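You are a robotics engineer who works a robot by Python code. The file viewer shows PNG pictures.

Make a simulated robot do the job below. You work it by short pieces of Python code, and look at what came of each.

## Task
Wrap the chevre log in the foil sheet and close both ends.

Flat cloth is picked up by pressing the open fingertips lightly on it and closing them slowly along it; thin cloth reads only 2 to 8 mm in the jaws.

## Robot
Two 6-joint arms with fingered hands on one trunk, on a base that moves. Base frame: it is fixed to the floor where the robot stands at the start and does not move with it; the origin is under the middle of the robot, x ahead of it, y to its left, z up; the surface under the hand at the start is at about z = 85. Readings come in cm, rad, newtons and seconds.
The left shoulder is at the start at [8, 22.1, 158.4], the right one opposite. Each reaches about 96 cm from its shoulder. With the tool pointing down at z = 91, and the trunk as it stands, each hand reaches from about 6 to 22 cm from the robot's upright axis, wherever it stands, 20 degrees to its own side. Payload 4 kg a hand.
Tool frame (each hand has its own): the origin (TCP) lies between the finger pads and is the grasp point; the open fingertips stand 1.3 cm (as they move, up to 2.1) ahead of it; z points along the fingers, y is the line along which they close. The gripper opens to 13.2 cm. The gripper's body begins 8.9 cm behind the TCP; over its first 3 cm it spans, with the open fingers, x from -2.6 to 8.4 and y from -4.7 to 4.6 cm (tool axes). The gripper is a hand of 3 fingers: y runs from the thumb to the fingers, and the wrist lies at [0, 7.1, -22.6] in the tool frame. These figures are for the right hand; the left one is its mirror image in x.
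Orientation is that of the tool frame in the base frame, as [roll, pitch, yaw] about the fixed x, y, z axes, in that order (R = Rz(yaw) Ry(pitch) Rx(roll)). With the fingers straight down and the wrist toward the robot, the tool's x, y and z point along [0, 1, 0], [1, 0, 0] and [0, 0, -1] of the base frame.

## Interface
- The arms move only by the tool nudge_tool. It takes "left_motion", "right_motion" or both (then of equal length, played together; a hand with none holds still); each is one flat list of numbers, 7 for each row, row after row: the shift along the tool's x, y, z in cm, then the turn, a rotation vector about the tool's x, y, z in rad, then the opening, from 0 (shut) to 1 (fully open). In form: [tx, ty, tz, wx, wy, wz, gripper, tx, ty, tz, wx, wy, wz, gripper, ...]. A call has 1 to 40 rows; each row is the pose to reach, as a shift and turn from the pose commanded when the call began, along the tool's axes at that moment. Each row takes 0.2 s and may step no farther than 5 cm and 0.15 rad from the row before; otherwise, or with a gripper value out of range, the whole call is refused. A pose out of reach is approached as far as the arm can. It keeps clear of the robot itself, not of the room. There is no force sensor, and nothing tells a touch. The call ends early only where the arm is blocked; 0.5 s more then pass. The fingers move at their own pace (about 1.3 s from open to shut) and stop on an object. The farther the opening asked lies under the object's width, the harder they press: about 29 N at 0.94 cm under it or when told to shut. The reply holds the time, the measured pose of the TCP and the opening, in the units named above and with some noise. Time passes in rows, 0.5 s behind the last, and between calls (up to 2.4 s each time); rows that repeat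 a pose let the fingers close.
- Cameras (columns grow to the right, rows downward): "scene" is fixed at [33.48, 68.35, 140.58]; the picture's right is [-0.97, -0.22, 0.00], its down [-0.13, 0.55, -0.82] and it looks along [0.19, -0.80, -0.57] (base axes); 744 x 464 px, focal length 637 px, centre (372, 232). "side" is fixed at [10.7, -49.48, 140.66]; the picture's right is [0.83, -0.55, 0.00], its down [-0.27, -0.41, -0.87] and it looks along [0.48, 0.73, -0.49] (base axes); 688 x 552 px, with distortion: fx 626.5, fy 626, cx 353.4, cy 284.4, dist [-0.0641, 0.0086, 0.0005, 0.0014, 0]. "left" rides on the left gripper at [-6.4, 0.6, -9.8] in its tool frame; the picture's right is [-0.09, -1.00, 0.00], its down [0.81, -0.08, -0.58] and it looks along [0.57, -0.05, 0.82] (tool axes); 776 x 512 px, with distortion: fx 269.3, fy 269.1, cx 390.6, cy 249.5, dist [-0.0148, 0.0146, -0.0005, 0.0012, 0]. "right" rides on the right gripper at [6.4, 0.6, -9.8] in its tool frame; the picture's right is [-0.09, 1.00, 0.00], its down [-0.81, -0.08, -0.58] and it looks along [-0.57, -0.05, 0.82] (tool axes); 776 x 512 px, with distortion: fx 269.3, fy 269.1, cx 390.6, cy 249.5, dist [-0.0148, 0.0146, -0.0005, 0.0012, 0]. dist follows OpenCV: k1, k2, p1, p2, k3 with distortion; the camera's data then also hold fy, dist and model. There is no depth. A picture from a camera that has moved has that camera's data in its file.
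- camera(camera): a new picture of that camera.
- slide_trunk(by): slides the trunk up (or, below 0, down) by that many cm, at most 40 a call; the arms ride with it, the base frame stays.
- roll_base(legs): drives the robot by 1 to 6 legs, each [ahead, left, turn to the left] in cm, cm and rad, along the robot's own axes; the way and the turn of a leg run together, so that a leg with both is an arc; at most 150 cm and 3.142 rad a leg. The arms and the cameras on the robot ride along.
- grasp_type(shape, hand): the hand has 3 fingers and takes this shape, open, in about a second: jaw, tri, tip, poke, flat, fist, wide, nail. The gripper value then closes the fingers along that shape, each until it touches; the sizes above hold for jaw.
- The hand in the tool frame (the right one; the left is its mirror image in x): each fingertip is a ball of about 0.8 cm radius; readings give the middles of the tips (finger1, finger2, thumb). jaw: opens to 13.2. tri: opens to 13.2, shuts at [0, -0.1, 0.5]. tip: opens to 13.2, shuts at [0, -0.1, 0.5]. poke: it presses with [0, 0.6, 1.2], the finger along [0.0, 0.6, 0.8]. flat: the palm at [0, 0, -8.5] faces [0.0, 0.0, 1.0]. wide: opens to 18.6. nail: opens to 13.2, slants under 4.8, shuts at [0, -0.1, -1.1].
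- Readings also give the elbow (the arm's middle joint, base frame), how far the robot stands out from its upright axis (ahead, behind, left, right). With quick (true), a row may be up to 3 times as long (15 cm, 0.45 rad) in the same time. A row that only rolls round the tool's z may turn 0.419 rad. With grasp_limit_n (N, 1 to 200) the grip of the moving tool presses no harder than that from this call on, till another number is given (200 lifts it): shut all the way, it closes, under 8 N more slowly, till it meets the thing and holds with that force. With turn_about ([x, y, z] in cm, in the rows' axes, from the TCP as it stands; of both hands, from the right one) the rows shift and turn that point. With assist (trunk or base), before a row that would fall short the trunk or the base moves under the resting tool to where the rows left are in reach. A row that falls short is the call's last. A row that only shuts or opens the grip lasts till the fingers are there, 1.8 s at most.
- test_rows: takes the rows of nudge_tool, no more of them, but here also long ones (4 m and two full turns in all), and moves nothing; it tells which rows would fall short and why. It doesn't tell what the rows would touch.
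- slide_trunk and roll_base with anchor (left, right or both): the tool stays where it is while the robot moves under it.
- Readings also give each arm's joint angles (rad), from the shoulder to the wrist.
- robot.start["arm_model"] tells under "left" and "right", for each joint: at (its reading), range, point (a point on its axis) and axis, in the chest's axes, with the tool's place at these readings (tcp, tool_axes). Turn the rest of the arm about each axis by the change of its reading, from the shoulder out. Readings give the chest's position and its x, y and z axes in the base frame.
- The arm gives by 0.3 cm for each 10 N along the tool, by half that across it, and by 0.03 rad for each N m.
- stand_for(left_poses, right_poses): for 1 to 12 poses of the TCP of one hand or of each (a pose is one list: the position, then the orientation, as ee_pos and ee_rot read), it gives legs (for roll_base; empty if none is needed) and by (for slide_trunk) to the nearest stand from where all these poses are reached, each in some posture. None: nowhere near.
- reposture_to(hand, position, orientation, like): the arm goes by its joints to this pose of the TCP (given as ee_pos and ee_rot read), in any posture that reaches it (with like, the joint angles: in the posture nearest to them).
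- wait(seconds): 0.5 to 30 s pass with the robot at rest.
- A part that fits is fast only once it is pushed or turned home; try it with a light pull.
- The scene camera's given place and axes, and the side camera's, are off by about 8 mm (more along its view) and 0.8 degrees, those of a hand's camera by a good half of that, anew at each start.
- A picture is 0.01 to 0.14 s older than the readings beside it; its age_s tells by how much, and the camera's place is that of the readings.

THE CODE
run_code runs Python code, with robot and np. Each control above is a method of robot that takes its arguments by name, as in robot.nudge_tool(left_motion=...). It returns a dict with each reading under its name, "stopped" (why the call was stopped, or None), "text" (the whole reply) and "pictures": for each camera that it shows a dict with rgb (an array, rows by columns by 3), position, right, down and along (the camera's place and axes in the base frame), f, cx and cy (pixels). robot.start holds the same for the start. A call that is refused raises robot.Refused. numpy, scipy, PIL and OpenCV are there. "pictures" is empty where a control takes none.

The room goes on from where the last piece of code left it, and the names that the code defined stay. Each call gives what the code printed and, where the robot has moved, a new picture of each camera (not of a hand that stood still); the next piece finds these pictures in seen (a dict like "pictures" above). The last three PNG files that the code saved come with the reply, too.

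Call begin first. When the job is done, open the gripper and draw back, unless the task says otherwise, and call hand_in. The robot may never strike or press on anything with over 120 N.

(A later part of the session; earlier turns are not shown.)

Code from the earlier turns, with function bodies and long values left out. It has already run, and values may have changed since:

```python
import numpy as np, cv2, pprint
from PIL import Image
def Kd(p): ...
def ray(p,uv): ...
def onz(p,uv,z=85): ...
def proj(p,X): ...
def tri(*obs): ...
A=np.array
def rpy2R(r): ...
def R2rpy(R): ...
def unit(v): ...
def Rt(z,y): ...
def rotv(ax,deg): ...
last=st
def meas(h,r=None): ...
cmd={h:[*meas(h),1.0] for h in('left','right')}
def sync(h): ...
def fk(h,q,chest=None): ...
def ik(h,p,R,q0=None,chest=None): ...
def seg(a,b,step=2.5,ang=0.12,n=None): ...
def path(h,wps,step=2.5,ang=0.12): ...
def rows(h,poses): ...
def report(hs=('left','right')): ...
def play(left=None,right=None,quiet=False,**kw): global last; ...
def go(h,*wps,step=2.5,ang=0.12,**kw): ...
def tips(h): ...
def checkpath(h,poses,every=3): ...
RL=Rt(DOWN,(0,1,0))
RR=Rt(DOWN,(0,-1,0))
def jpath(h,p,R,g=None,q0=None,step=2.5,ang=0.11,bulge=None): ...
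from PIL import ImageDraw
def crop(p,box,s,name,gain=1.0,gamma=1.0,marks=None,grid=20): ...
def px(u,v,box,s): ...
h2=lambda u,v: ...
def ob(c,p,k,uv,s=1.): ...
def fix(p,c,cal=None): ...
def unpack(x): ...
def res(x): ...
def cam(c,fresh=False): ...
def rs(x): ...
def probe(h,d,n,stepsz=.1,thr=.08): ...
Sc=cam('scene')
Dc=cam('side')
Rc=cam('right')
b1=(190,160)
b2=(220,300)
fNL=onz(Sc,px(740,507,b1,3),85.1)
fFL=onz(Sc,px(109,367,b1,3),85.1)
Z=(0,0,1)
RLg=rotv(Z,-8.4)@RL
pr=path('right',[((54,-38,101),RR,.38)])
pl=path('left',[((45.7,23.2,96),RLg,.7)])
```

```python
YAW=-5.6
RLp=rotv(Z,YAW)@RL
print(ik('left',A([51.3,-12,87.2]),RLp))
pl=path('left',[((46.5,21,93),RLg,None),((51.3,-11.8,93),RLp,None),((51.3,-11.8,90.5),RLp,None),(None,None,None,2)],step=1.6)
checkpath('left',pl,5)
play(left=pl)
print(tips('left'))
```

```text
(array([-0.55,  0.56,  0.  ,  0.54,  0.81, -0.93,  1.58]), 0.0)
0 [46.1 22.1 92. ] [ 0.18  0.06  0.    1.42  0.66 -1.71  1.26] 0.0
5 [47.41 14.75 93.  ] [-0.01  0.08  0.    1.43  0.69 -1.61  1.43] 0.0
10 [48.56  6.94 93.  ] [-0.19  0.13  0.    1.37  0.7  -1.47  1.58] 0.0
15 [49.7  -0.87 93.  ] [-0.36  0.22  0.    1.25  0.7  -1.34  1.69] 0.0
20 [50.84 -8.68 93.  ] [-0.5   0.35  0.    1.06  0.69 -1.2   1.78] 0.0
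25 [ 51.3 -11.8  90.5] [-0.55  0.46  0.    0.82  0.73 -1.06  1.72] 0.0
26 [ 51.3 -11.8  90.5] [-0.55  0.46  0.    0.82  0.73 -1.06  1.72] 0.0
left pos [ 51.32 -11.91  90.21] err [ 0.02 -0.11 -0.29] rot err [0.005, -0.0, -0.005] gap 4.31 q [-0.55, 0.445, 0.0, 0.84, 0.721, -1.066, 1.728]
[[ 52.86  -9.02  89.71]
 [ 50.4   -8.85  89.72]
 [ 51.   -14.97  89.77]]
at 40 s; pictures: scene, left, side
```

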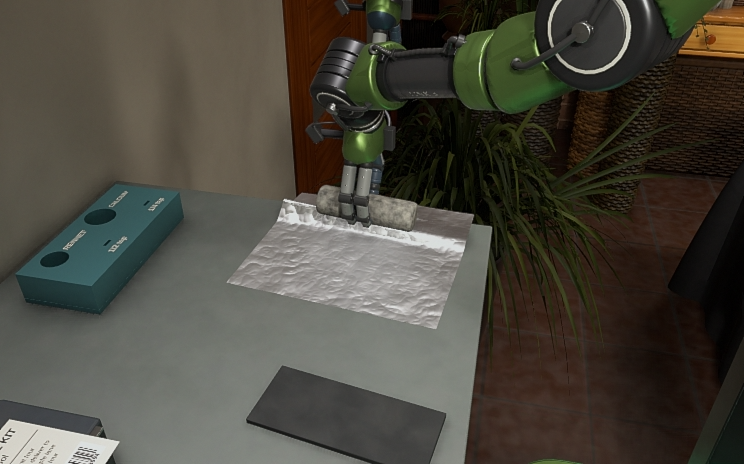

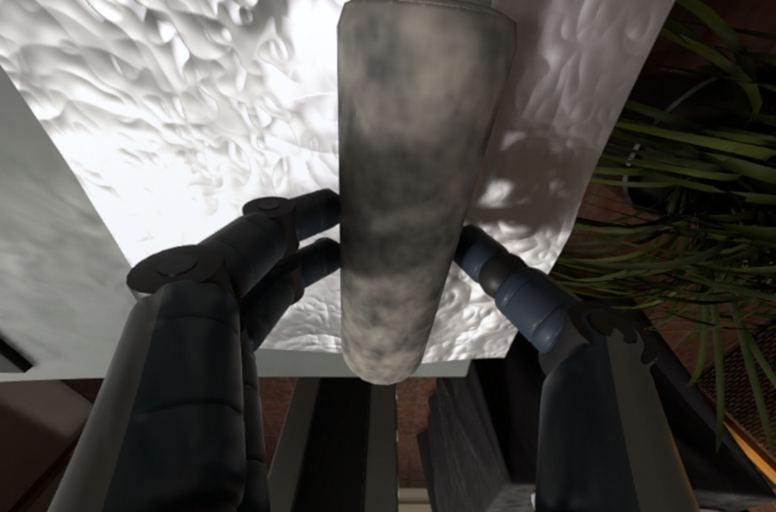

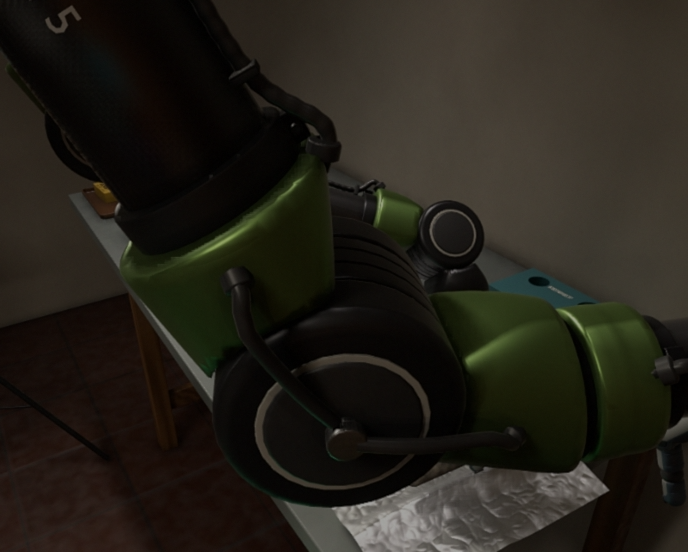

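```python
U=rotv(Z,YAW)@[1,0,0];V=rotv(Z,YAW)@[0,1,0];W=A([0,0,1.])
p,R=meas('left');c=p+[0,0,-.1]
circ=lambda c,r,n=12:[c+r*(np.cos(a)*V+np.sin(a)*W) for a in np.linspace(0,2*np.pi,n,endpoint=False)]
mk=circ(c+7.6*U,2.2)+circ(c-7.6*U,2.2)
crop(cam('scene'),(215,150,495,340),5,'a',marks=mk)
crop(cam('left'),(200,0,600,420),2,'b',marks=mk)
print('along: log centre',c@U,'foil',fNL@U,fFL@U,A([35.6,-21.5,0])@U,A([64.9,-24.2,0])@U)
```

```text
along: log centre 52.23728250319905 foil 37.07595869568869 67.04510871258887 37.5281277841749 66.95176443299226
at 40 s; pictures: a.png, b.png
```

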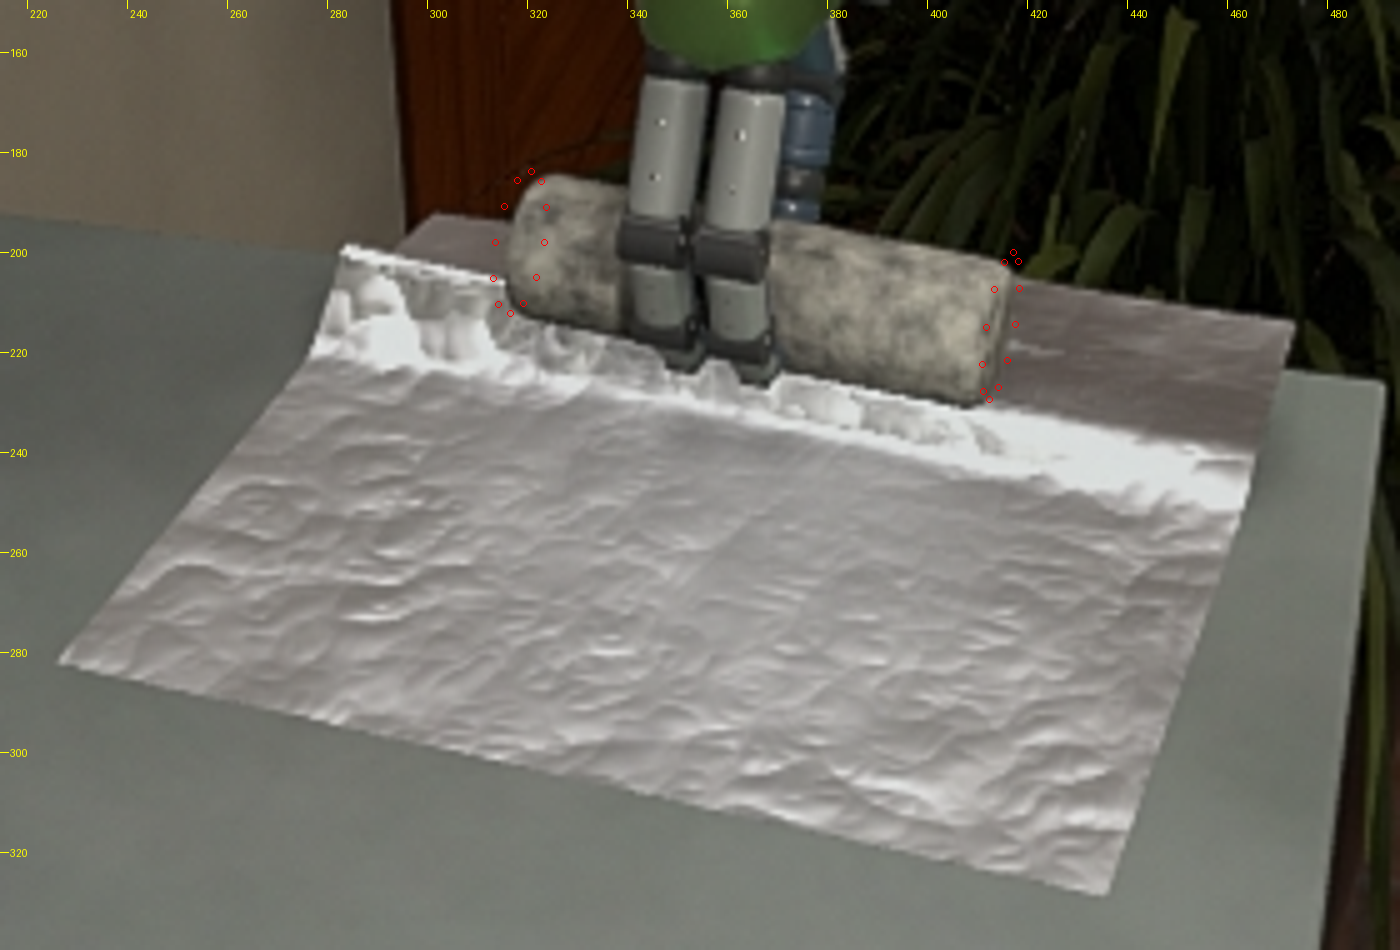

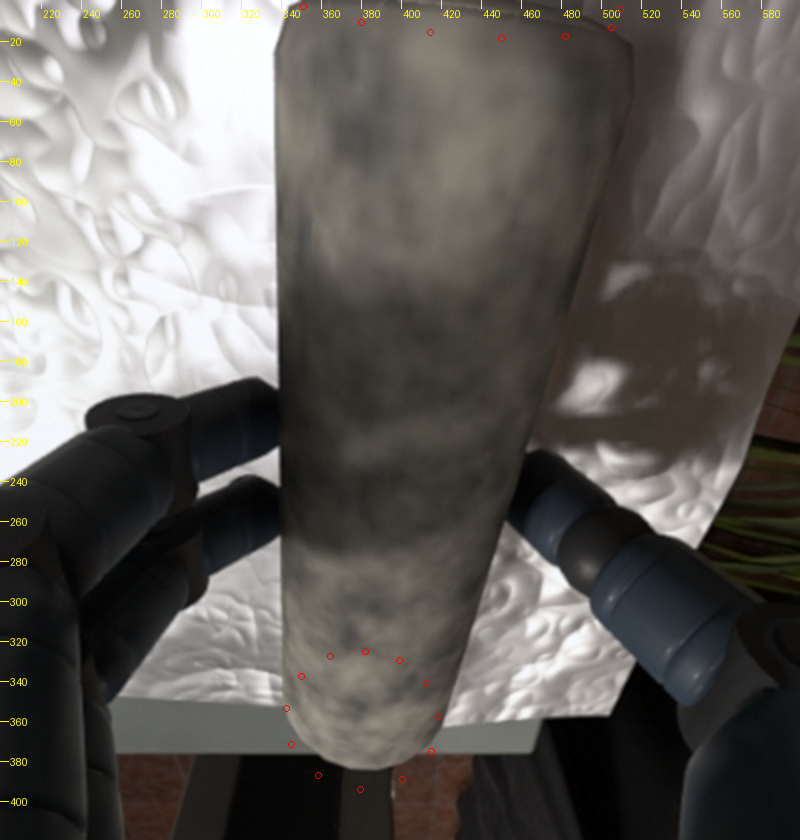

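```python
go('left',((51.15,-12.6,90.3),None,None),((51.15,-12.6,87.6),None,None),(None,None,None,2),step=.4)
print(tips('left'),last['left_fingertips'])
crop(cam('scene'),(215,150,495,340),5,'a')
```

```text
left pos [ 51.24 -12.5   87.34] err [ 0.09  0.1  -0.26] rot err [0.005, 0.001, -0.005] gap 4.31 q [-0.564, 0.525, 0.0, 0.613, 0.782, -0.951, 1.621]
[[ 52.78  -9.61  86.84]
 [ 50.32  -9.44  86.85]
 [ 50.92 -15.56  86.9 ]] [[-1.24, 3.03, 0.51], [1.23, 2.95, 0.5], [0.0, -3.08, 0.43]]
at 43 s; pictures: scene, left, side, a.png
```

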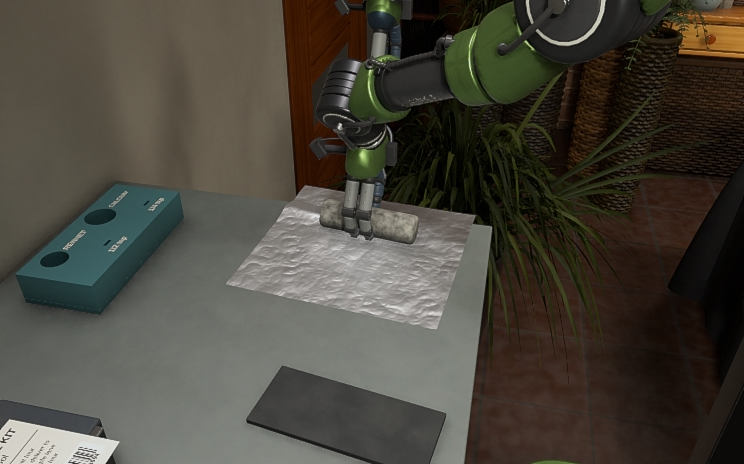

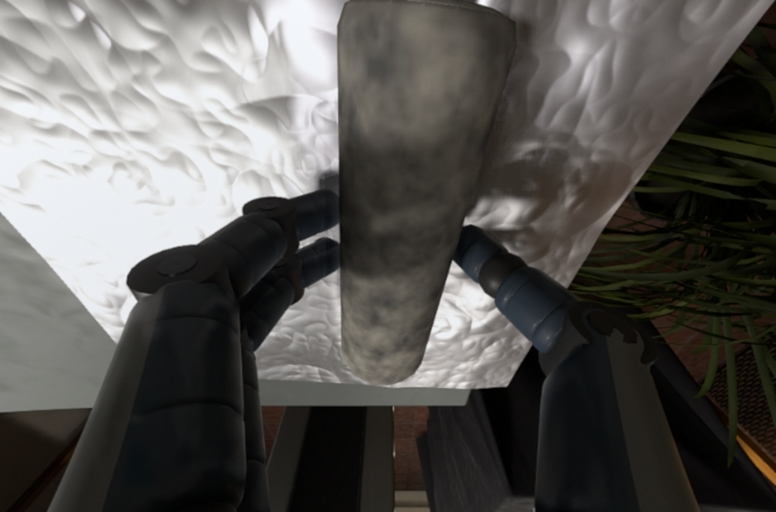

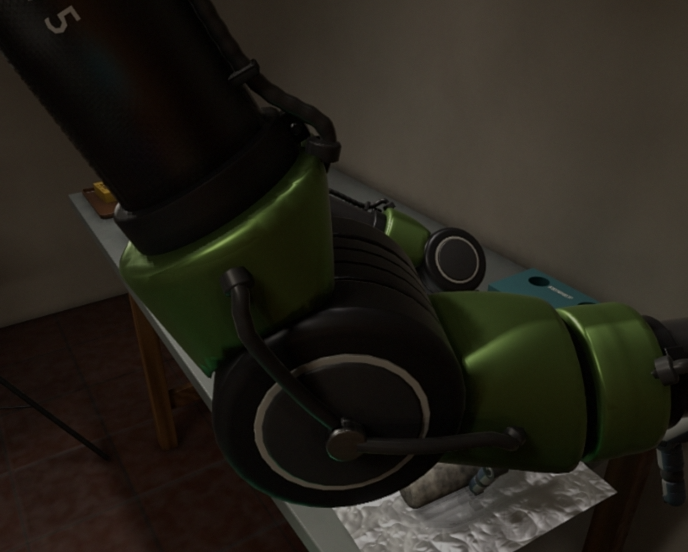

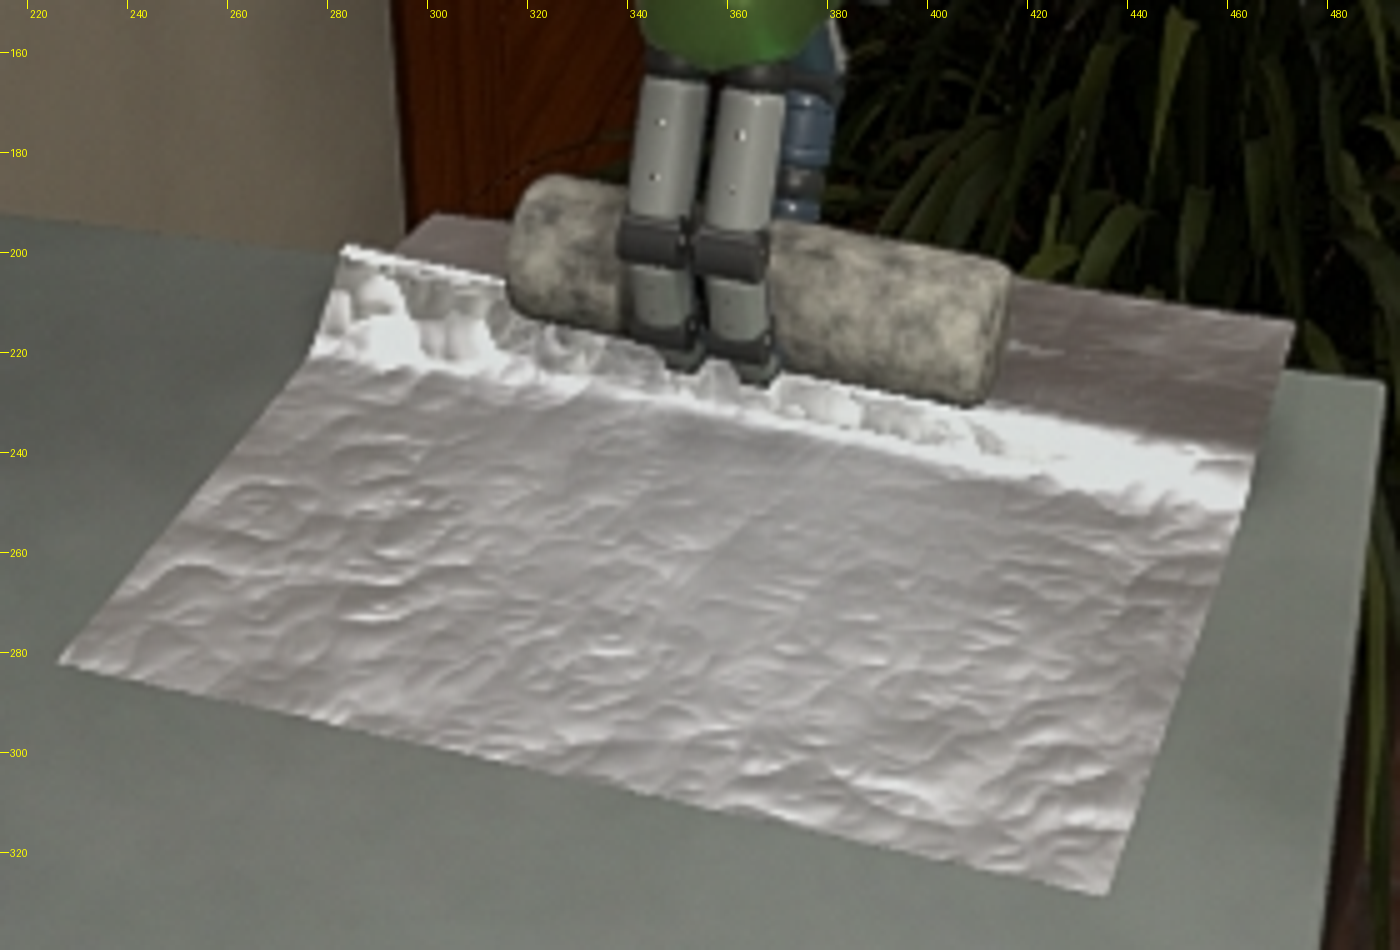

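```python
go('left',((51.15,-12.6,87.5),None,None,1),(None,None,.36,1),(None,None,.5,5),(None,None,None,5))
print(tips('left'))
p0=cam('scene',True)
crop(p0,(215,150,495,340),5,'a')
```

```text
left pos [ 51.27 -12.54  87.31] err [ 0.12  0.06 -0.19] rot err [0.003, 0.002, -0.003] gap 6.56 q [-0.564, 0.531, 0.0, 0.604, 0.784, -0.946, 1.618]
[[ 52.93  -8.56  86.82]
 [ 50.43  -8.3   86.82]
 [ 50.83 -16.71  86.86]]
at 47 s; pictures: scene, left, side, a.png
```

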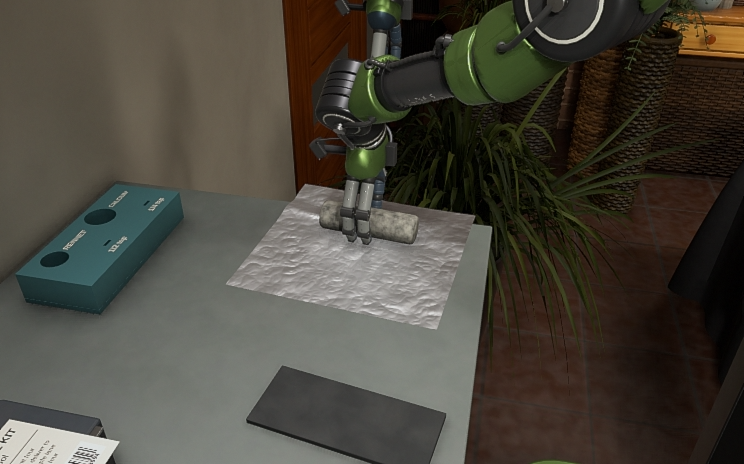

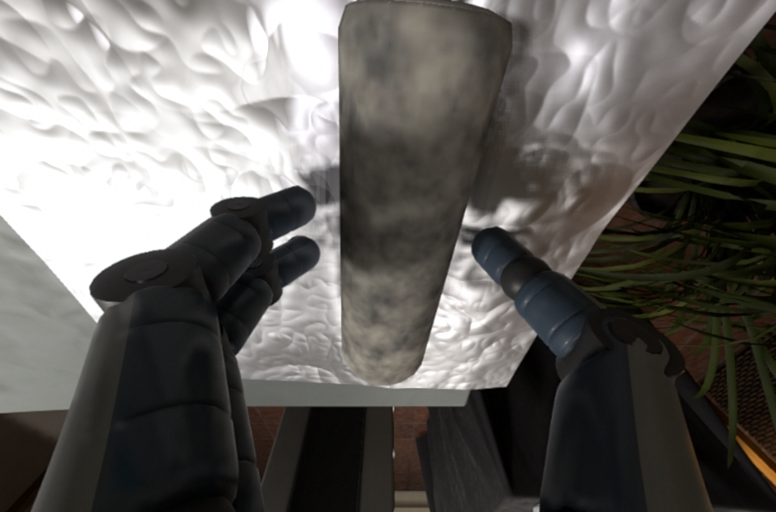

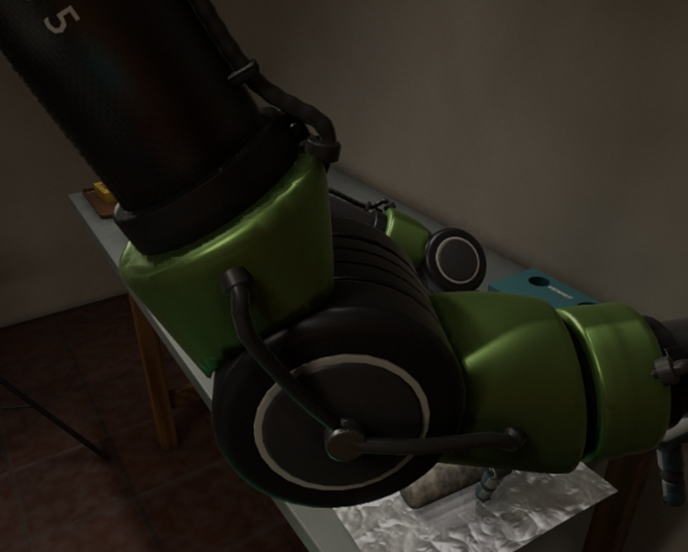

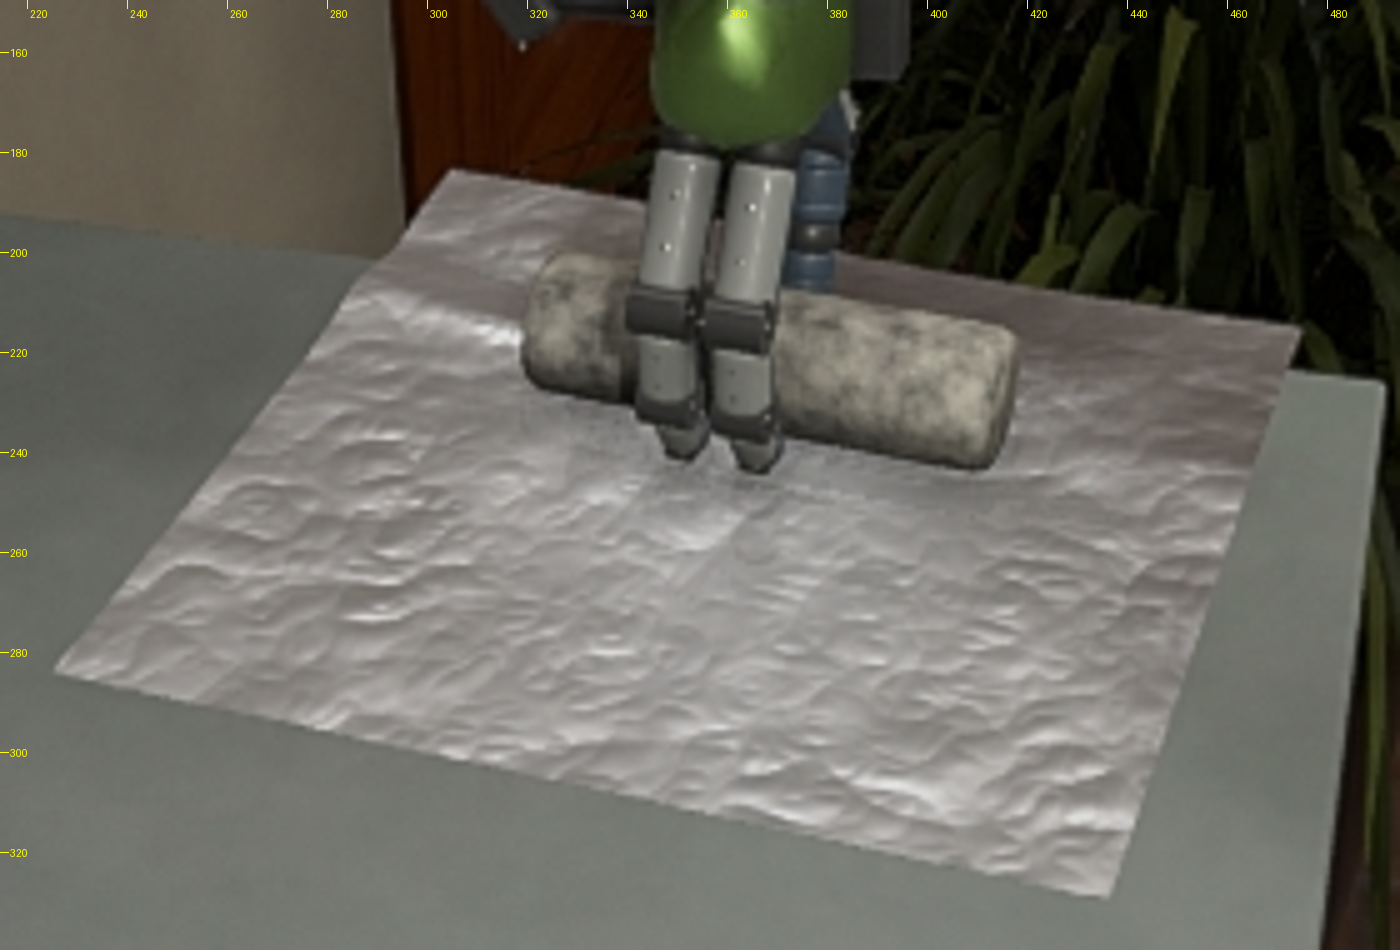

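```python
go('left',((51.15,-12.6,94),None,None),((51,-2,99),None,None),step=1.5)
def toolview(h,xplane,name=None,s=30):
    p=cam(h,True);o,R=meas(h)
    ys=np.arange(-10,10,1/s);zs=np.arange(-9,4,1/s);Y,Z_=np.meshgrid(ys,zs)
    X=o+np.stack([np.full(Y.size,xplane),Y.ravel(),Z_.ravel()],1)@R.T
    uv=proj(p,X).astype(np.float32).reshape(Y.shape+(2,))
    im=Image.fromarray(cv2.remap((255*(p['rgb']/255.)**.6).astype(np.uint8),uv[...,0],uv[...,1],cv2.INTER_LINEAR));d=ImageDraw.Draw(im)
    for y in range(-10,10,2): d.line([((y+10)*s,0),((y+10)*s,im.height)],fill=(255,255,0));d.text(((y+10)*s+2,2),str(y),fill='red')
    for z in range(-8,4,2): d.line([(0,(z+9)*s),(im.width,(z+9)*s)],fill=(255,255,0));d.text((2,(z+9)*s+2),str(z),fill='red')
    return im
ims=[]
ims.append(toolview('right',.8));print('jaw .38',last['right_fingertips'])
go('right',(None,None,0,1),(None,None,0,3),grasp_limit_n=10);ims.append(toolview('right',.8));print('jaw 0',last['right_fingertips'])
for sh in('poke','flat'):
    last=robot.grasp_type(shape=sh,hand='right');cmd['right'][2]=1;print(sh,last['right_fingertips'],last['right_finger_gap']);ims.append(toolview('right',.8))
def sheet(ims,n,name):
    w=max(i.width for i in ims);h=max(i.height for i in ims);o=Image.new('RGB',(w*n,h*((len(ims)+n-1)//n)))
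    for k,i in enumerate(ims): o.paste(i,((k%n)*w,(k//n)*h))
    o.save(name+'.png')
sheet(ims,2,'a')
```

```text
left pos [51.14 -1.83 98.79] err [ 0.14  0.17 -0.21] rot err [0.002, -0.0, -0.003] gap 6.56 q [-0.372, 0.232, 0.0, 1.414, 0.67, -1.456, 1.826]
jaw .38 [[1.18, 3.32, 0.51], [-1.23, 3.39, 0.52], [0.01, -3.45, 0.36]]
right pos [ 53.94 -37.8  100.85] err [-0.06  0.2  -0.15] rot err [0.003, 0.001, -0.004] gap 0.01 q [0.463, 0.356, 0.0, 1.295, 0.665, -1.923, 1.26]
jaw 0 [[1.24, 0.22, 0.39], [-1.2, 0.28, 0.49], [0.04, -0.39, 0.29]]
poke [[1.22, 1.42, -1.99], [-1.27, 1.14, -2.04], [0.04, 2.53, -1.2]] 0.01
flat [[1.2, 1.19, 1.52], [-1.23, 1.14, 1.48], [-0.03, 2.05, 0.34]] 0.01
at 55 s; pictures: scene, right, left, side, a.png
```

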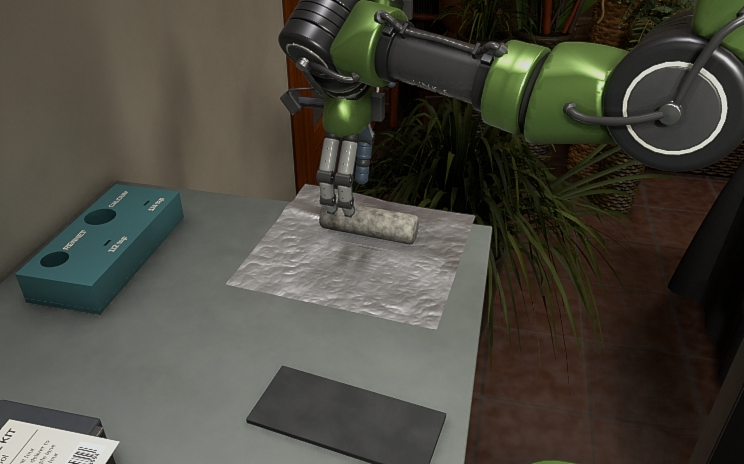

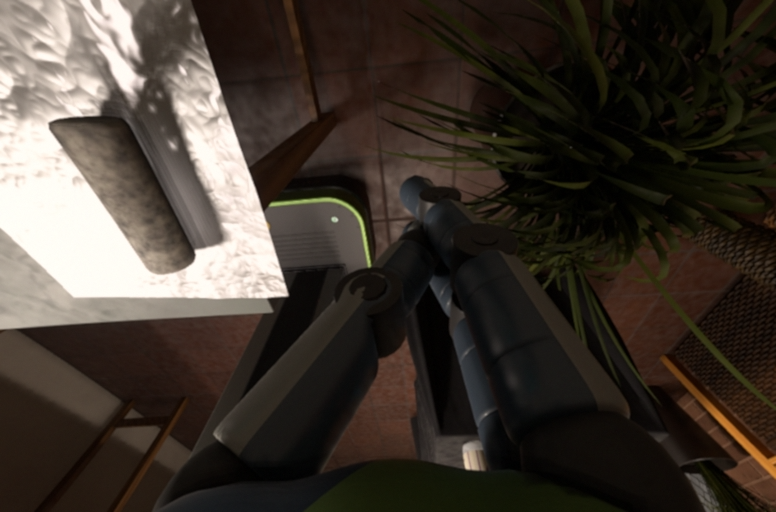

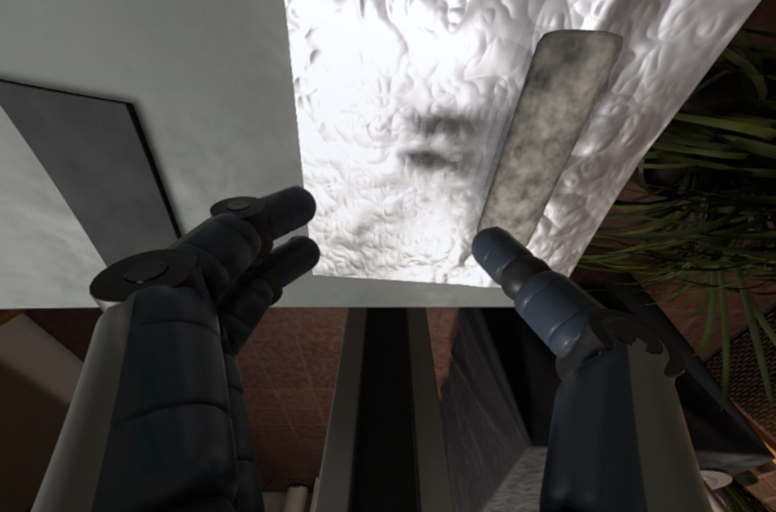

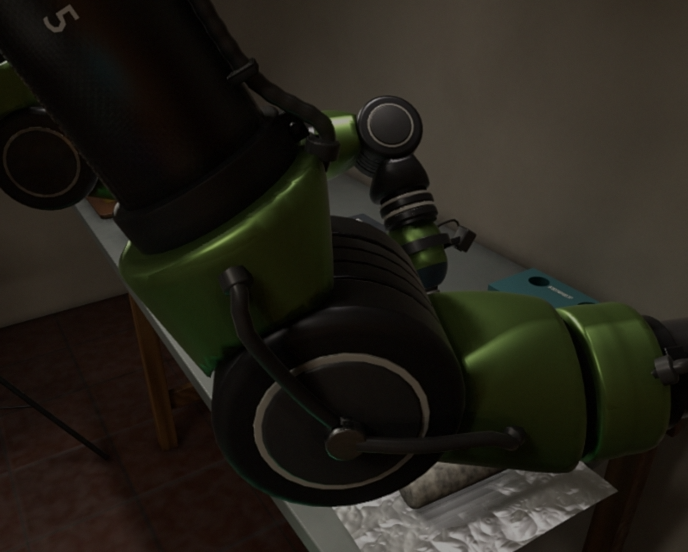

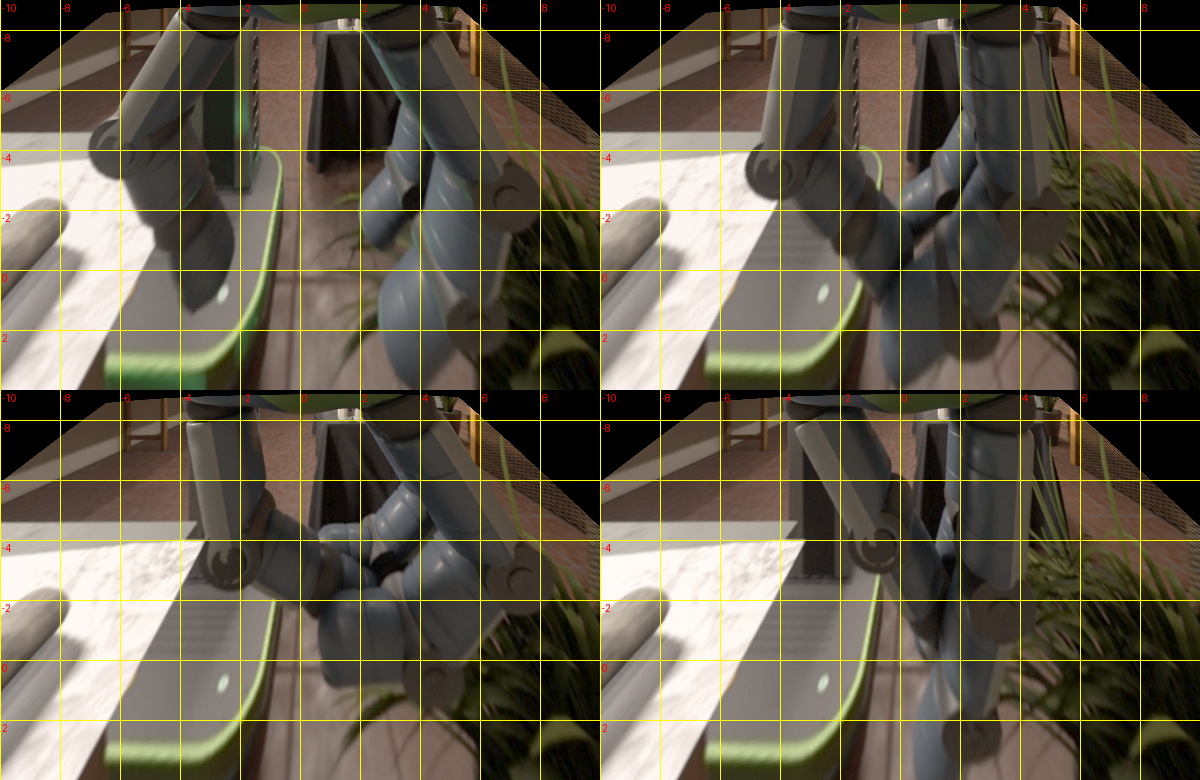

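```python
Sc=cam('scene');Dc=cam('side');Rc=cam('right');Lc=cam('left');b1=(215,150)
NR=tri((Sc,px(1301,326,b1,5)),(Rc,(288,296)));FR=tri((Sc,px(451,170,b1,5)),(Dc,(617,491)))
C=A([51.2,-12.55,87.35])
loc=lambda X:A([(X-C)@U,(X-C)@V,(X-C)@W])
glob=lambda u,v,w:C+u*U+v*V+w*W
print('NR',NR,loc(NR[0]),'FR',FR,loc(FR[0]));print('NL',loc(onz(Sc,px(1109,896,b1,5),85.1)),'FL',loc(onz(Sc,px(55,671,b1,5),85.1)))
print('edge mid',loc(onz(Rc,(240,150),85.1)),loc(onz(Rc,(200,30),85.1)))
RRp=rotv(Z,YAW)@RR
TIPF=A([0,1.17,1.5])
def Rr(lean): return rotv(U,lean)@RRp
def Rl(lean): return rotv(U,-lean)@RLp
def inv(phi,s0=9,r=2.35,off=.9):
    f=np.radians(phi);n=A([-np.sin(f),-np.cos(f)]);t=A([-np.cos(f),np.sin(f)]);return (r+off)*n+max(s0-r*f,0)*t
for dz in(-12,-18,-22):
    ch=A(last['chest position'])+[0,0,dz];print('trunk',dz)
    for phi,lean in[(-10,75),(0,75),(30,70),(60,62),(90,55),(135,40),(180,20),(225,0)]:
        R=Rr(lean);p=glob(0,*inv(phi))-R@TIPF;q,e=ik('right',p,R,None,ch);print(' R',phi,p,q,e,'elbow',fk('right',q,ch)[2][3],'wrist',fk('right',q,ch)[2][5])
    R=Rl(45);p=glob(0,2.9,-1.3)-R@TIPF;q,e=ik('left',p,R,None,ch);print(' L',p,q,e,'elbow',fk('left',q,ch)[2][3],'wrist',fk('left',q,ch)[2][5])
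```

```text
NR (array([ 35.32, -21.75,  84.65]), [0.03, 0.03]) [-14.91 -10.71  -2.7 ] FR (array([ 65.15, -24.67,  85.21]), [0.08, 0.08]) [ 15.06 -10.7   -2.14]
NL [-15.13  18.18  -2.25] FL [14.71 18.35 -2.25]
edge mid [  4.67 -10.63  -2.25] [ 13.26 -10.5   -2.25]
trunk -12
 R -10 [ 50.24 -22.35  84.03] [ 0.55  0.54  0.    0.2   1.52 -2.01  0.79] 4.34 elbow [ 27.15 -33.88 116.21] wrist [ 44.5  -44.37  88.41]
 R 0 [ 50.21 -22.65  85.62] [ 0.55  0.57  0.    0.17  1.53 -2.01  0.81] 3.87 elbow [ 27.82 -34.24 116.8 ] wrist [ 45.16 -44.69  88.97]
 R 30 [ 50.29 -21.87  90.03] [ 0.52  0.36  0.    0.7   1.68 -2.01  1.16] 2.02 elbow [ 22.35 -30.46 112.59] wrist [ 46.64 -44.39  92.6 ]
 R 60 [ 50.53 -19.38  93.13] [ 0.47  0.27  0.    1.    1.67 -1.98  1.33] 0.0 elbow [ 20.12 -28.32 111.27] wrist [ 48.27 -42.51  97.47]
 R 90 [ 50.83 -16.34  94.48] [ 0.39  0.19  0.    1.24  1.62 -1.87  1.45] 0.0 elbow [ 17.79 -26.18 110.23] wrist [ 48.63 -38.77 101.62]
 R 135 [ 51.21 -12.47  94.  ] [ 0.24  0.12  0.    1.47  1.4  -1.72  1.57] 0.0 elbow [ 15.97 -24.11 109.61] wrist [ 49.27 -32.29 106.73]
 R 180 [ 51.42 -10.36  92.41] [ 0.06  0.11  0.    1.62  1.05 -1.62  1.73] 0.0 elbow [ 15.71 -22.59 109.5 ] wrist [ 50.02 -24.65 111.19]
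 R 225 [51.54 -9.1  91.15] [-0.14  0.15  0.    1.65  0.67 -1.59  1.89] 0.0 elbow [ 16.99 -20.84 109.82] wrist [ 50.85 -16.14 113.71]
 L [51.51 -9.43 87.94] [-0.23  0.31  0.    0.98  1.52 -1.42  1.3 ] 0.0 elbow [ 22.52  18.63 111.88] wrist [53.56 11.42 98.89]
trunk -18
 R -10 [ 50.24 -22.35  84.03] [ 0.53  0.36  0.    0.66  1.73 -2.01  1.16] 3.12 elbow [ 22.3  -30.66 106.62] wrist [ 45.77 -44.48  85.59]
 R 0 [ 50.21 -22.65  85.62] [ 0.54  0.33  0.    0.76  1.77 -2.01  1.24] 2.96 elbow [ 21.26 -30.16 106.07] wrist [ 45.8  -44.82  86.91]
 R 30 [ 50.29 -21.87  90.03] [ 0.52  0.27  0.    1.01  1.8  -2.01  1.42] 1.21 elbow [ 19.64 -28.94 105.22] wrist [ 47.09 -44.78  91.83]
 R 60 [ 50.53 -19.38  93.13] [ 0.47  0.21  0.    1.26  1.76 -1.95  1.55] 0.0 elbow [ 18.19 -27.34 104.49] wrist [ 48.27 -42.51  97.47]
 R 90 [ 50.83 -16.34  94.48] [ 0.39  0.16  0.    1.45  1.67 -1.86  1.64] 0.0 elbow [ 16.85 -25.79 103.94] wrist [ 48.63 -38.77 101.62]
 R 135 [ 51.21 -12.47  94.  ] [ 0.24  0.12  0.    1.65  1.42 -1.74  1.75] 0.0 elbow [ 15.99 -24.12 103.61] wrist [ 49.27 -32.29 106.73]
 R 180 [ 51.42 -10.36  92.41] [ 0.06  0.13  0.    1.77  1.06 -1.7   1.88] 0.0 elbow [ 16.5  -22.63 103.68] wrist [ 50.02 -24.65 111.19]
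 R 225 [51.54 -9.1  91.15] [-0.14  0.18  0.    1.78  0.68 -1.73  2.  ] 0.0 elbow [ 18.11 -20.68 104.13] wrist [ 50.85 -16.14 113.71]
 L [51.51 -9.43 87.94] [-0.23  0.25  0.    1.25  1.49 -1.43  1.51] 0.0 elbow [ 20.58  19.08 105.08] wrist [53.57 11.42 98.89]
trunk -22
 R -10 [ 50.24 -22.35  84.03] [ 0.53  0.29  0.    0.88  1.82 -2.01  1.34] 2.43 elbow [ 20.27 -29.48 101.54] wrist [ 46.14 -44.76  84.78]
 R 0 [ 50.21 -22.65  85.62] [ 0.54  0.28  0.    0.95  1.85 -2.01  1.4 ] 2.23 elbow [ 19.74 -29.27 101.32] wrist [ 46.23 -45.14  86.13]
 R 30 [ 50.29 -21.87  90.03] [ 0.53  0.25  0.    1.15  1.87 -2.01  1.55] 0.5 elbow [ 18.99 -28.58 100.94] wrist [ 47.6  -45.13  91.36]
 R 60 [ 50.53 -19.38  93.13] [ 0.47  0.19  0.    1.4   1.8  -1.93  1.68] 0.0 elbow [ 17.65 -27.06 100.3 ] wrist [ 48.27 -42.51  97.47]
 R 90 [ 50.83 -16.34  94.48] [ 0.39  0.16  0.    1.57  1.71 -1.84  1.76] 0.0 elbow [ 16.81 -25.78  99.93] wrist [ 48.63 -38.77 101.62]
 R 135 [ 51.21 -12.47  94.  ] [ 0.24  0.14  0.    1.75  1.45 -1.76  1.86] 0.0 elbow [ 16.55 -24.25  99.75] wrist [ 49.27 -32.29 106.73]
 R 180 [ 51.42 -10.36  92.41] [ 0.06  0.16  0.    1.85  1.08 -1.76  1.98] 0.0 elbow [ 17.55 -22.7   99.95] wrist [ 50.02 -24.65 111.19]
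 R 225 [51.54 -9.1  91.15] [-0.14  0.21  0.    1.86  0.7  -1.81  2.07] 0.0 elbow [ 19.37 -20.51 100.52] wrist [ 50.85 -16.14 113.71]
 L [51.51 -9.43 87.94] [-0.23  0.24  0.    1.38  1.48 -1.45  1.63] 0.0 elbow [ 20.1   19.2  100.89] wrist [53.57 11.42 98.89]
at 55 s; pictures: none, as the robot has not moved
```

```python
def Rr(lean,yaw=0): return rotv(Z,yaw)@rotv(U,lean)@RRp
def Rl(lean,yaw=0): return rotv(Z,yaw)@rotv(U,-lean)@RLp
for dz in(-15,):
    ch=A(last['chest position'])+[0,0,dz];print('trunk',dz)
    for v,w,lean,yaw in[(-14,-3.8,70,-18),(-9,-3.8,70,-18),(*inv(0,8.7),70,-18),(*inv(30,8.7),68,-14),(*inv(60,8.7),62,-7),(*inv(90,8.7),55,0)]:
        R=Rr(lean,yaw);p=glob(0,v,w)-R@TIPF;q,e=ik('right',p,R,None,ch);print(' R',v,w,p,q,e,'elbow',fk('right',q,ch)[2][3],'wrist',fk('right',q,ch)[2][5])
    R=Rr(70,-18);p=glob(0,-16,11)-R@TIPF
    print('start',p,ik('right',p,R),ik('right',p+[0,0,-15],R,None,ch))
    R=Rl(45);p=glob(0,6,20)-R@TIPF
    print('start L',p,ik('left',p,R))
```

```text
trunk -15
 R -14 -3.8 [ 49.43 -27.41  85.16] [ 0.7   0.36  0.    0.58  1.7  -2.    1.02] 0.0 elbow [ 20.55 -32.79 109.52] wrist [ 39.98 -49.05  86.23]
 R -9 -3.8 [ 49.92 -22.43  85.16] [ 0.59  0.24  0.    0.77  1.78 -1.9   1.07] 0.0 elbow [ 18.22 -29.12 107.81] wrist [ 40.46 -44.08  86.23]
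 R -8.7 -3.25 [ 49.95 -22.13  85.71] [ 0.59  0.22  0.    0.82  1.79 -1.89  1.1 ] 0.0 elbow [ 17.62 -28.62 107.54] wrist [ 40.49 -43.78  86.78]
 R -8.093813886437013 0.9201888763725723 [ 50.09 -21.5   89.92] [ 0.56  0.16  0.    1.07  1.8  -1.87  1.3 ] 0.0 elbow [ 16.01 -27.26 106.92] wrist [ 42.19 -43.7   91.81]
 R -5.934125439643424 3.7782067599494096 [ 50.45 -19.21  92.87] [ 0.49  0.15  0.    1.24  1.74 -1.86  1.45] 0.0 elbow [ 16.16 -26.5  106.86] wrist [ 45.39 -41.89  97.21]
 R -3.2500000000000004 5.008628632031993 [ 50.83 -16.34  94.18] [ 0.39  0.17  0.    1.34  1.64 -1.86  1.54] 0.0 elbow [ 17.22 -25.95 107.05] wrist [ 48.63 -38.77 101.32]
start [ 49.23 -29.4   99.96] (array([ 0.74,  0.39,  0.  ,  0.54,  1.67, -2.01,  1.01]), 0.5) (array([ 0.74,  0.39,  0.  ,  0.54,  1.67, -2.01,  1.01]), 0.5)
start L [ 51.81  -6.35 109.24] (array([-0.16,  0.23,  0.  ,  1.37,  1.48, -1.51,  1.61]), 0.0)
at 55 s; pictures: none, as the robot has not moved
```

```python
last=robot.grasp_type(shape='flat',hand='left');cmd['left'][2]=1
R=Rr(66,-20);pr=jpath('right',glob(0,-17,12)-R@TIPF,R)
R=Rl(45);pl=jpath('left',glob(0,7,20)-R@TIPF,R)
print(A([p[0] for p in pr])[::2],A([p[0] for p in pl])[::2])
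play(left=pl,right=pr)
last=robot.slide_trunk(by=-15)
print(last['text'])
for h in('left','right'): cmd[h][0]=cmd[h][0]+[0,0,-15]
report()
print(A([loc(t) for t in tips('left')]),A([loc(t) for t in tips('right')]))
```

```text
[[ 53.24 -36.8  100.05]
 [ 51.89 -34.49  98.81]
 [ 50.83 -32.48  98.37]
 [ 50.07 -30.95  98.61]
 [ 49.58 -30.09  99.36]
 [ 49.28 -30.   100.44]] [[ 50.76  -2.76  99.59]
 [ 50.58  -4.11 101.42]
 [ 50.82  -5.07 104.04]
 [ 51.46  -5.44 107.36]]
left pos [ 52.08  -5.35 109.12] err [ 0.17  0.   -0.12] rot err [0.005, 0.001, 0.0] gap 0.02 q [-0.141, 0.222, 0.0, 1.389, 1.477, -1.531, 1.616]
right pos [ 49.11 -30.33 101.12] err [-0.04 -0.05  0.09] rot err [0.004, 0.004, -0.003] gap 0.01 q [0.761, 0.283, 0.0, 0.794, 1.686, -1.97, 1.147]
t: 61.6
left_ee_pos: [52.1, -5.33, 94.32]
left_ee_rot: [-2.361, -0.003, 3.043]
left_finger_gap: 0.02
left_shape: flat
left_fingertips: [[-1.23, 2.31, 1.68], [1.24, 2.35, 1.62], [-0.02, 2.06, 0.12]]
left_joint angles: [-0.141, 0.223, 0.0, 1.389, 1.477, -1.529, 1.616]
left_elbow: [19.58, 20.26, 107.62]
right_ee_pos: [49.22, -30.09, 86.17]
right_ee_rot: [-1.988, 0.005, -0.45]
right_finger_gap: 0.01
right_shape: flat
right_fingertips: [[1.2, 1.47, 1.54], [-1.23, 1.35, 1.49], [0.0, 2.07, 0.21]]
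right_joint angles: [0.759, 0.283, 0.0, 0.794, 1.686, -1.969, 1.147]
right_elbow: [17.99, -31.66, 108.52]
trunk travel left (down, up): [-68.7, 15.3]
robot x, y, heading: [0.23, -0.37, -0.001]
stands out: [61.8, 29.0, 30.1, 57.4]
chest position: [0.17, -0.11, 143.43]
chest axes: [[1.0, 0.0, -0.002], [0.0, 1.0, 0.0008], [0.002, -0.0008, 1.0]]
left pos [52.1  -5.33 94.32] err [0.19 0.02 0.08] rot err [0.005, 0.003, -0.001] gap 0.02 q [-0.141, 0.223, 0.0, 1.389, 1.477, -1.529, 1.616]
right pos [ 49.22 -30.09  86.17] err [0.07 0.19 0.14] rot err [0.004, 0.004, -0.003] gap 0.01 q [0.759, 0.283, 0.0, 0.794, 1.686, -1.969, 1.147]
[[ 1.41  7.73  4.15]
 [-1.06  7.8   4.17]
 [ 0.21  8.65  5.44]] [[  1.14 -17.3   -3.15]
 [ -1.14 -16.46  -3.01]
 [ -0.49 -18.25  -3.16]]
at 62 s; pictures: scene, right, left, side
```

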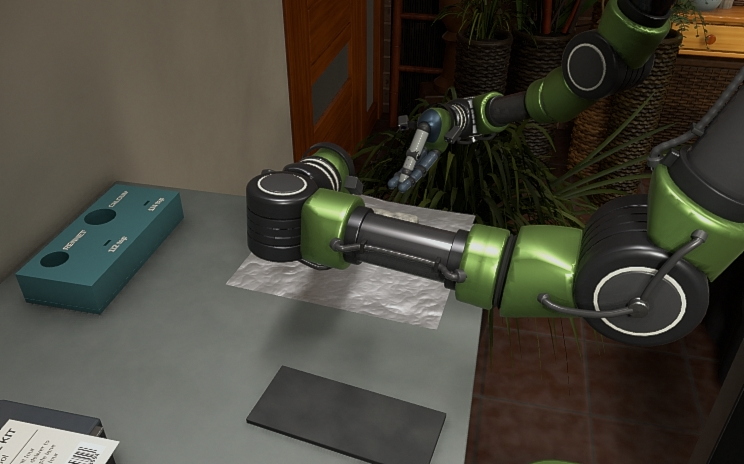

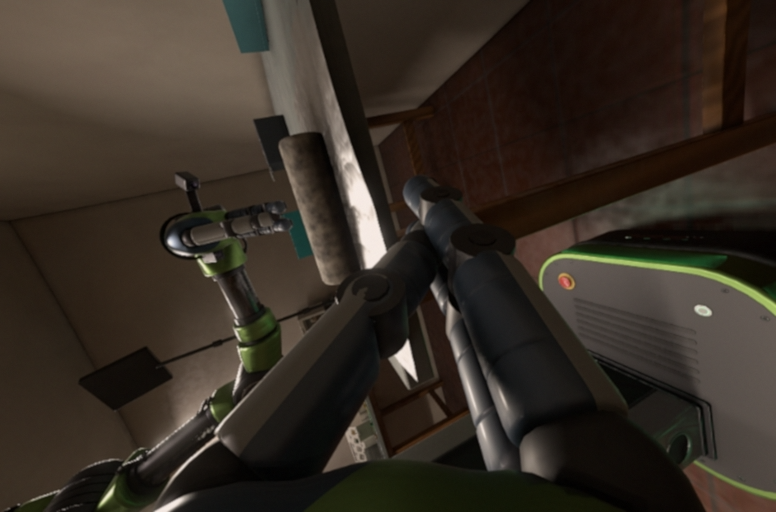

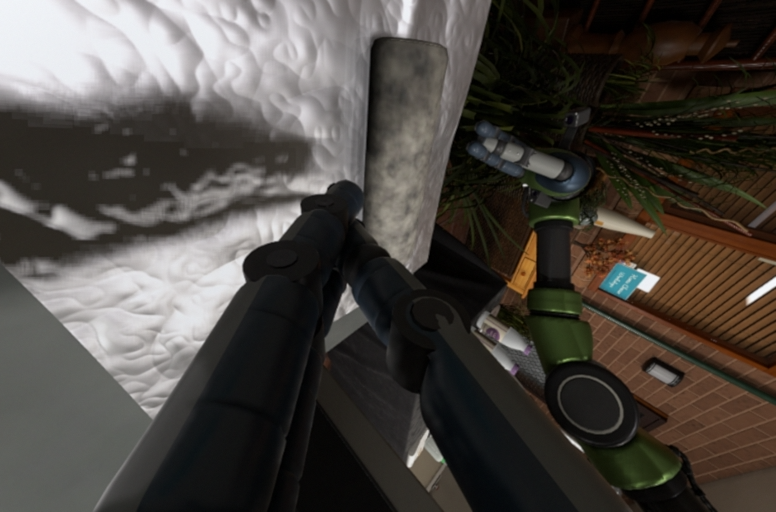

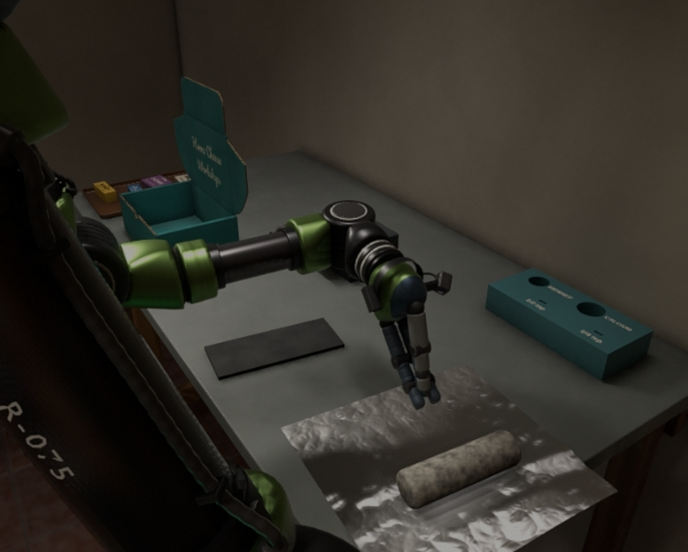

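```python
last=robot.grasp_type(shape='jaw',hand='right');cmd['right'][2]=1
def tipoff(h): 
    t=A(last[h+'_fingertips']);return (t[0]+t[1])/2*[0,1,1]
def ltips(h): return A([loc(t) for t in tips(h)])
TL=tipoff('left');R=Rl(45)
pl=path('left',[(glob(0,3.6,0.5)-R@TL,R,None),(glob(0,3.1,-1.15)-R@TL,R,None,4),(None,None,None,2)],step=1.2)
pr=path('right',[(None,None,.27,1),(None,None,.27,7)])
play(left=pl,right=pr)
TR=tipoff('right');print(TR,ltips('left'),ltips('right'))
R=Rr(57,-8)
pr=path('right',[(glob(0,-13.5,-4.0)-R@TR,R,None),(glob(0,-8.8,-4.0)-R@TR,R,None),(None,None,None,2)],step=1,ang=.08)
checkpath('right',pr)
play(right=pr);print(ltips('right'))
```

```text
left pos [51.49 -9.88 88.9 ] err [ 0.03  0.06 -0.11] rot err [0.005, 0.003, -0.001] gap 0.02 q [-0.241, 0.258, 0.0, 1.185, 1.497, -1.417, 1.456]
right pos [ 49.22 -30.12  86.13] err [0.07 0.16 0.1 ] rot err [0.004, 0.004, -0.003] gap 3.48 q [0.759, 0.283, 0.0, 0.792, 1.684, -1.97, 1.145]
[0.   2.58 0.58] [[ 1.25  3.14 -1.27]
 [-1.22  3.22 -1.25]
 [ 0.04  4.06  0.02]] [[  0.71 -18.53  -3.82]
 [ -1.56 -17.79  -3.81]
 [  0.26 -16.3    1.02]]
0 [ 49.31 -29.41  86.  ] [ 0.73  0.3   0.    0.78  1.66 -1.96  1.14] 0.0
3 [ 49.78 -26.82  85.9 ] [ 0.65  0.29  0.    0.85  1.59 -1.95  1.18] 0.0
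6 [ 50.19 -24.16  85.83] [ 0.58  0.28  0.    0.91  1.56 -1.93  1.21] 0.0
9 [ 50.46 -21.35  85.83] [ 0.52  0.24  0.    0.97  1.59 -1.88  1.23] 0.0
12 [ 50.56 -20.42  85.83] [ 0.5   0.22  0.    0.99  1.59 -1.86  1.23] 0.0
right pos [ 50.4  -20.42  85.86] err [-0.16 -0.    0.03] rot err [0.002, 0.007, -0.004] gap 3.62 q [0.506, 0.199, 0.0, 1.028, 1.602, -1.861, 1.251]
[[ 1.03 -9.08 -3.92]
 [-1.34 -8.68 -3.96]
 [ 0.24 -6.12  0.49]]
at 68 s; pictures: scene, right, left, side
```

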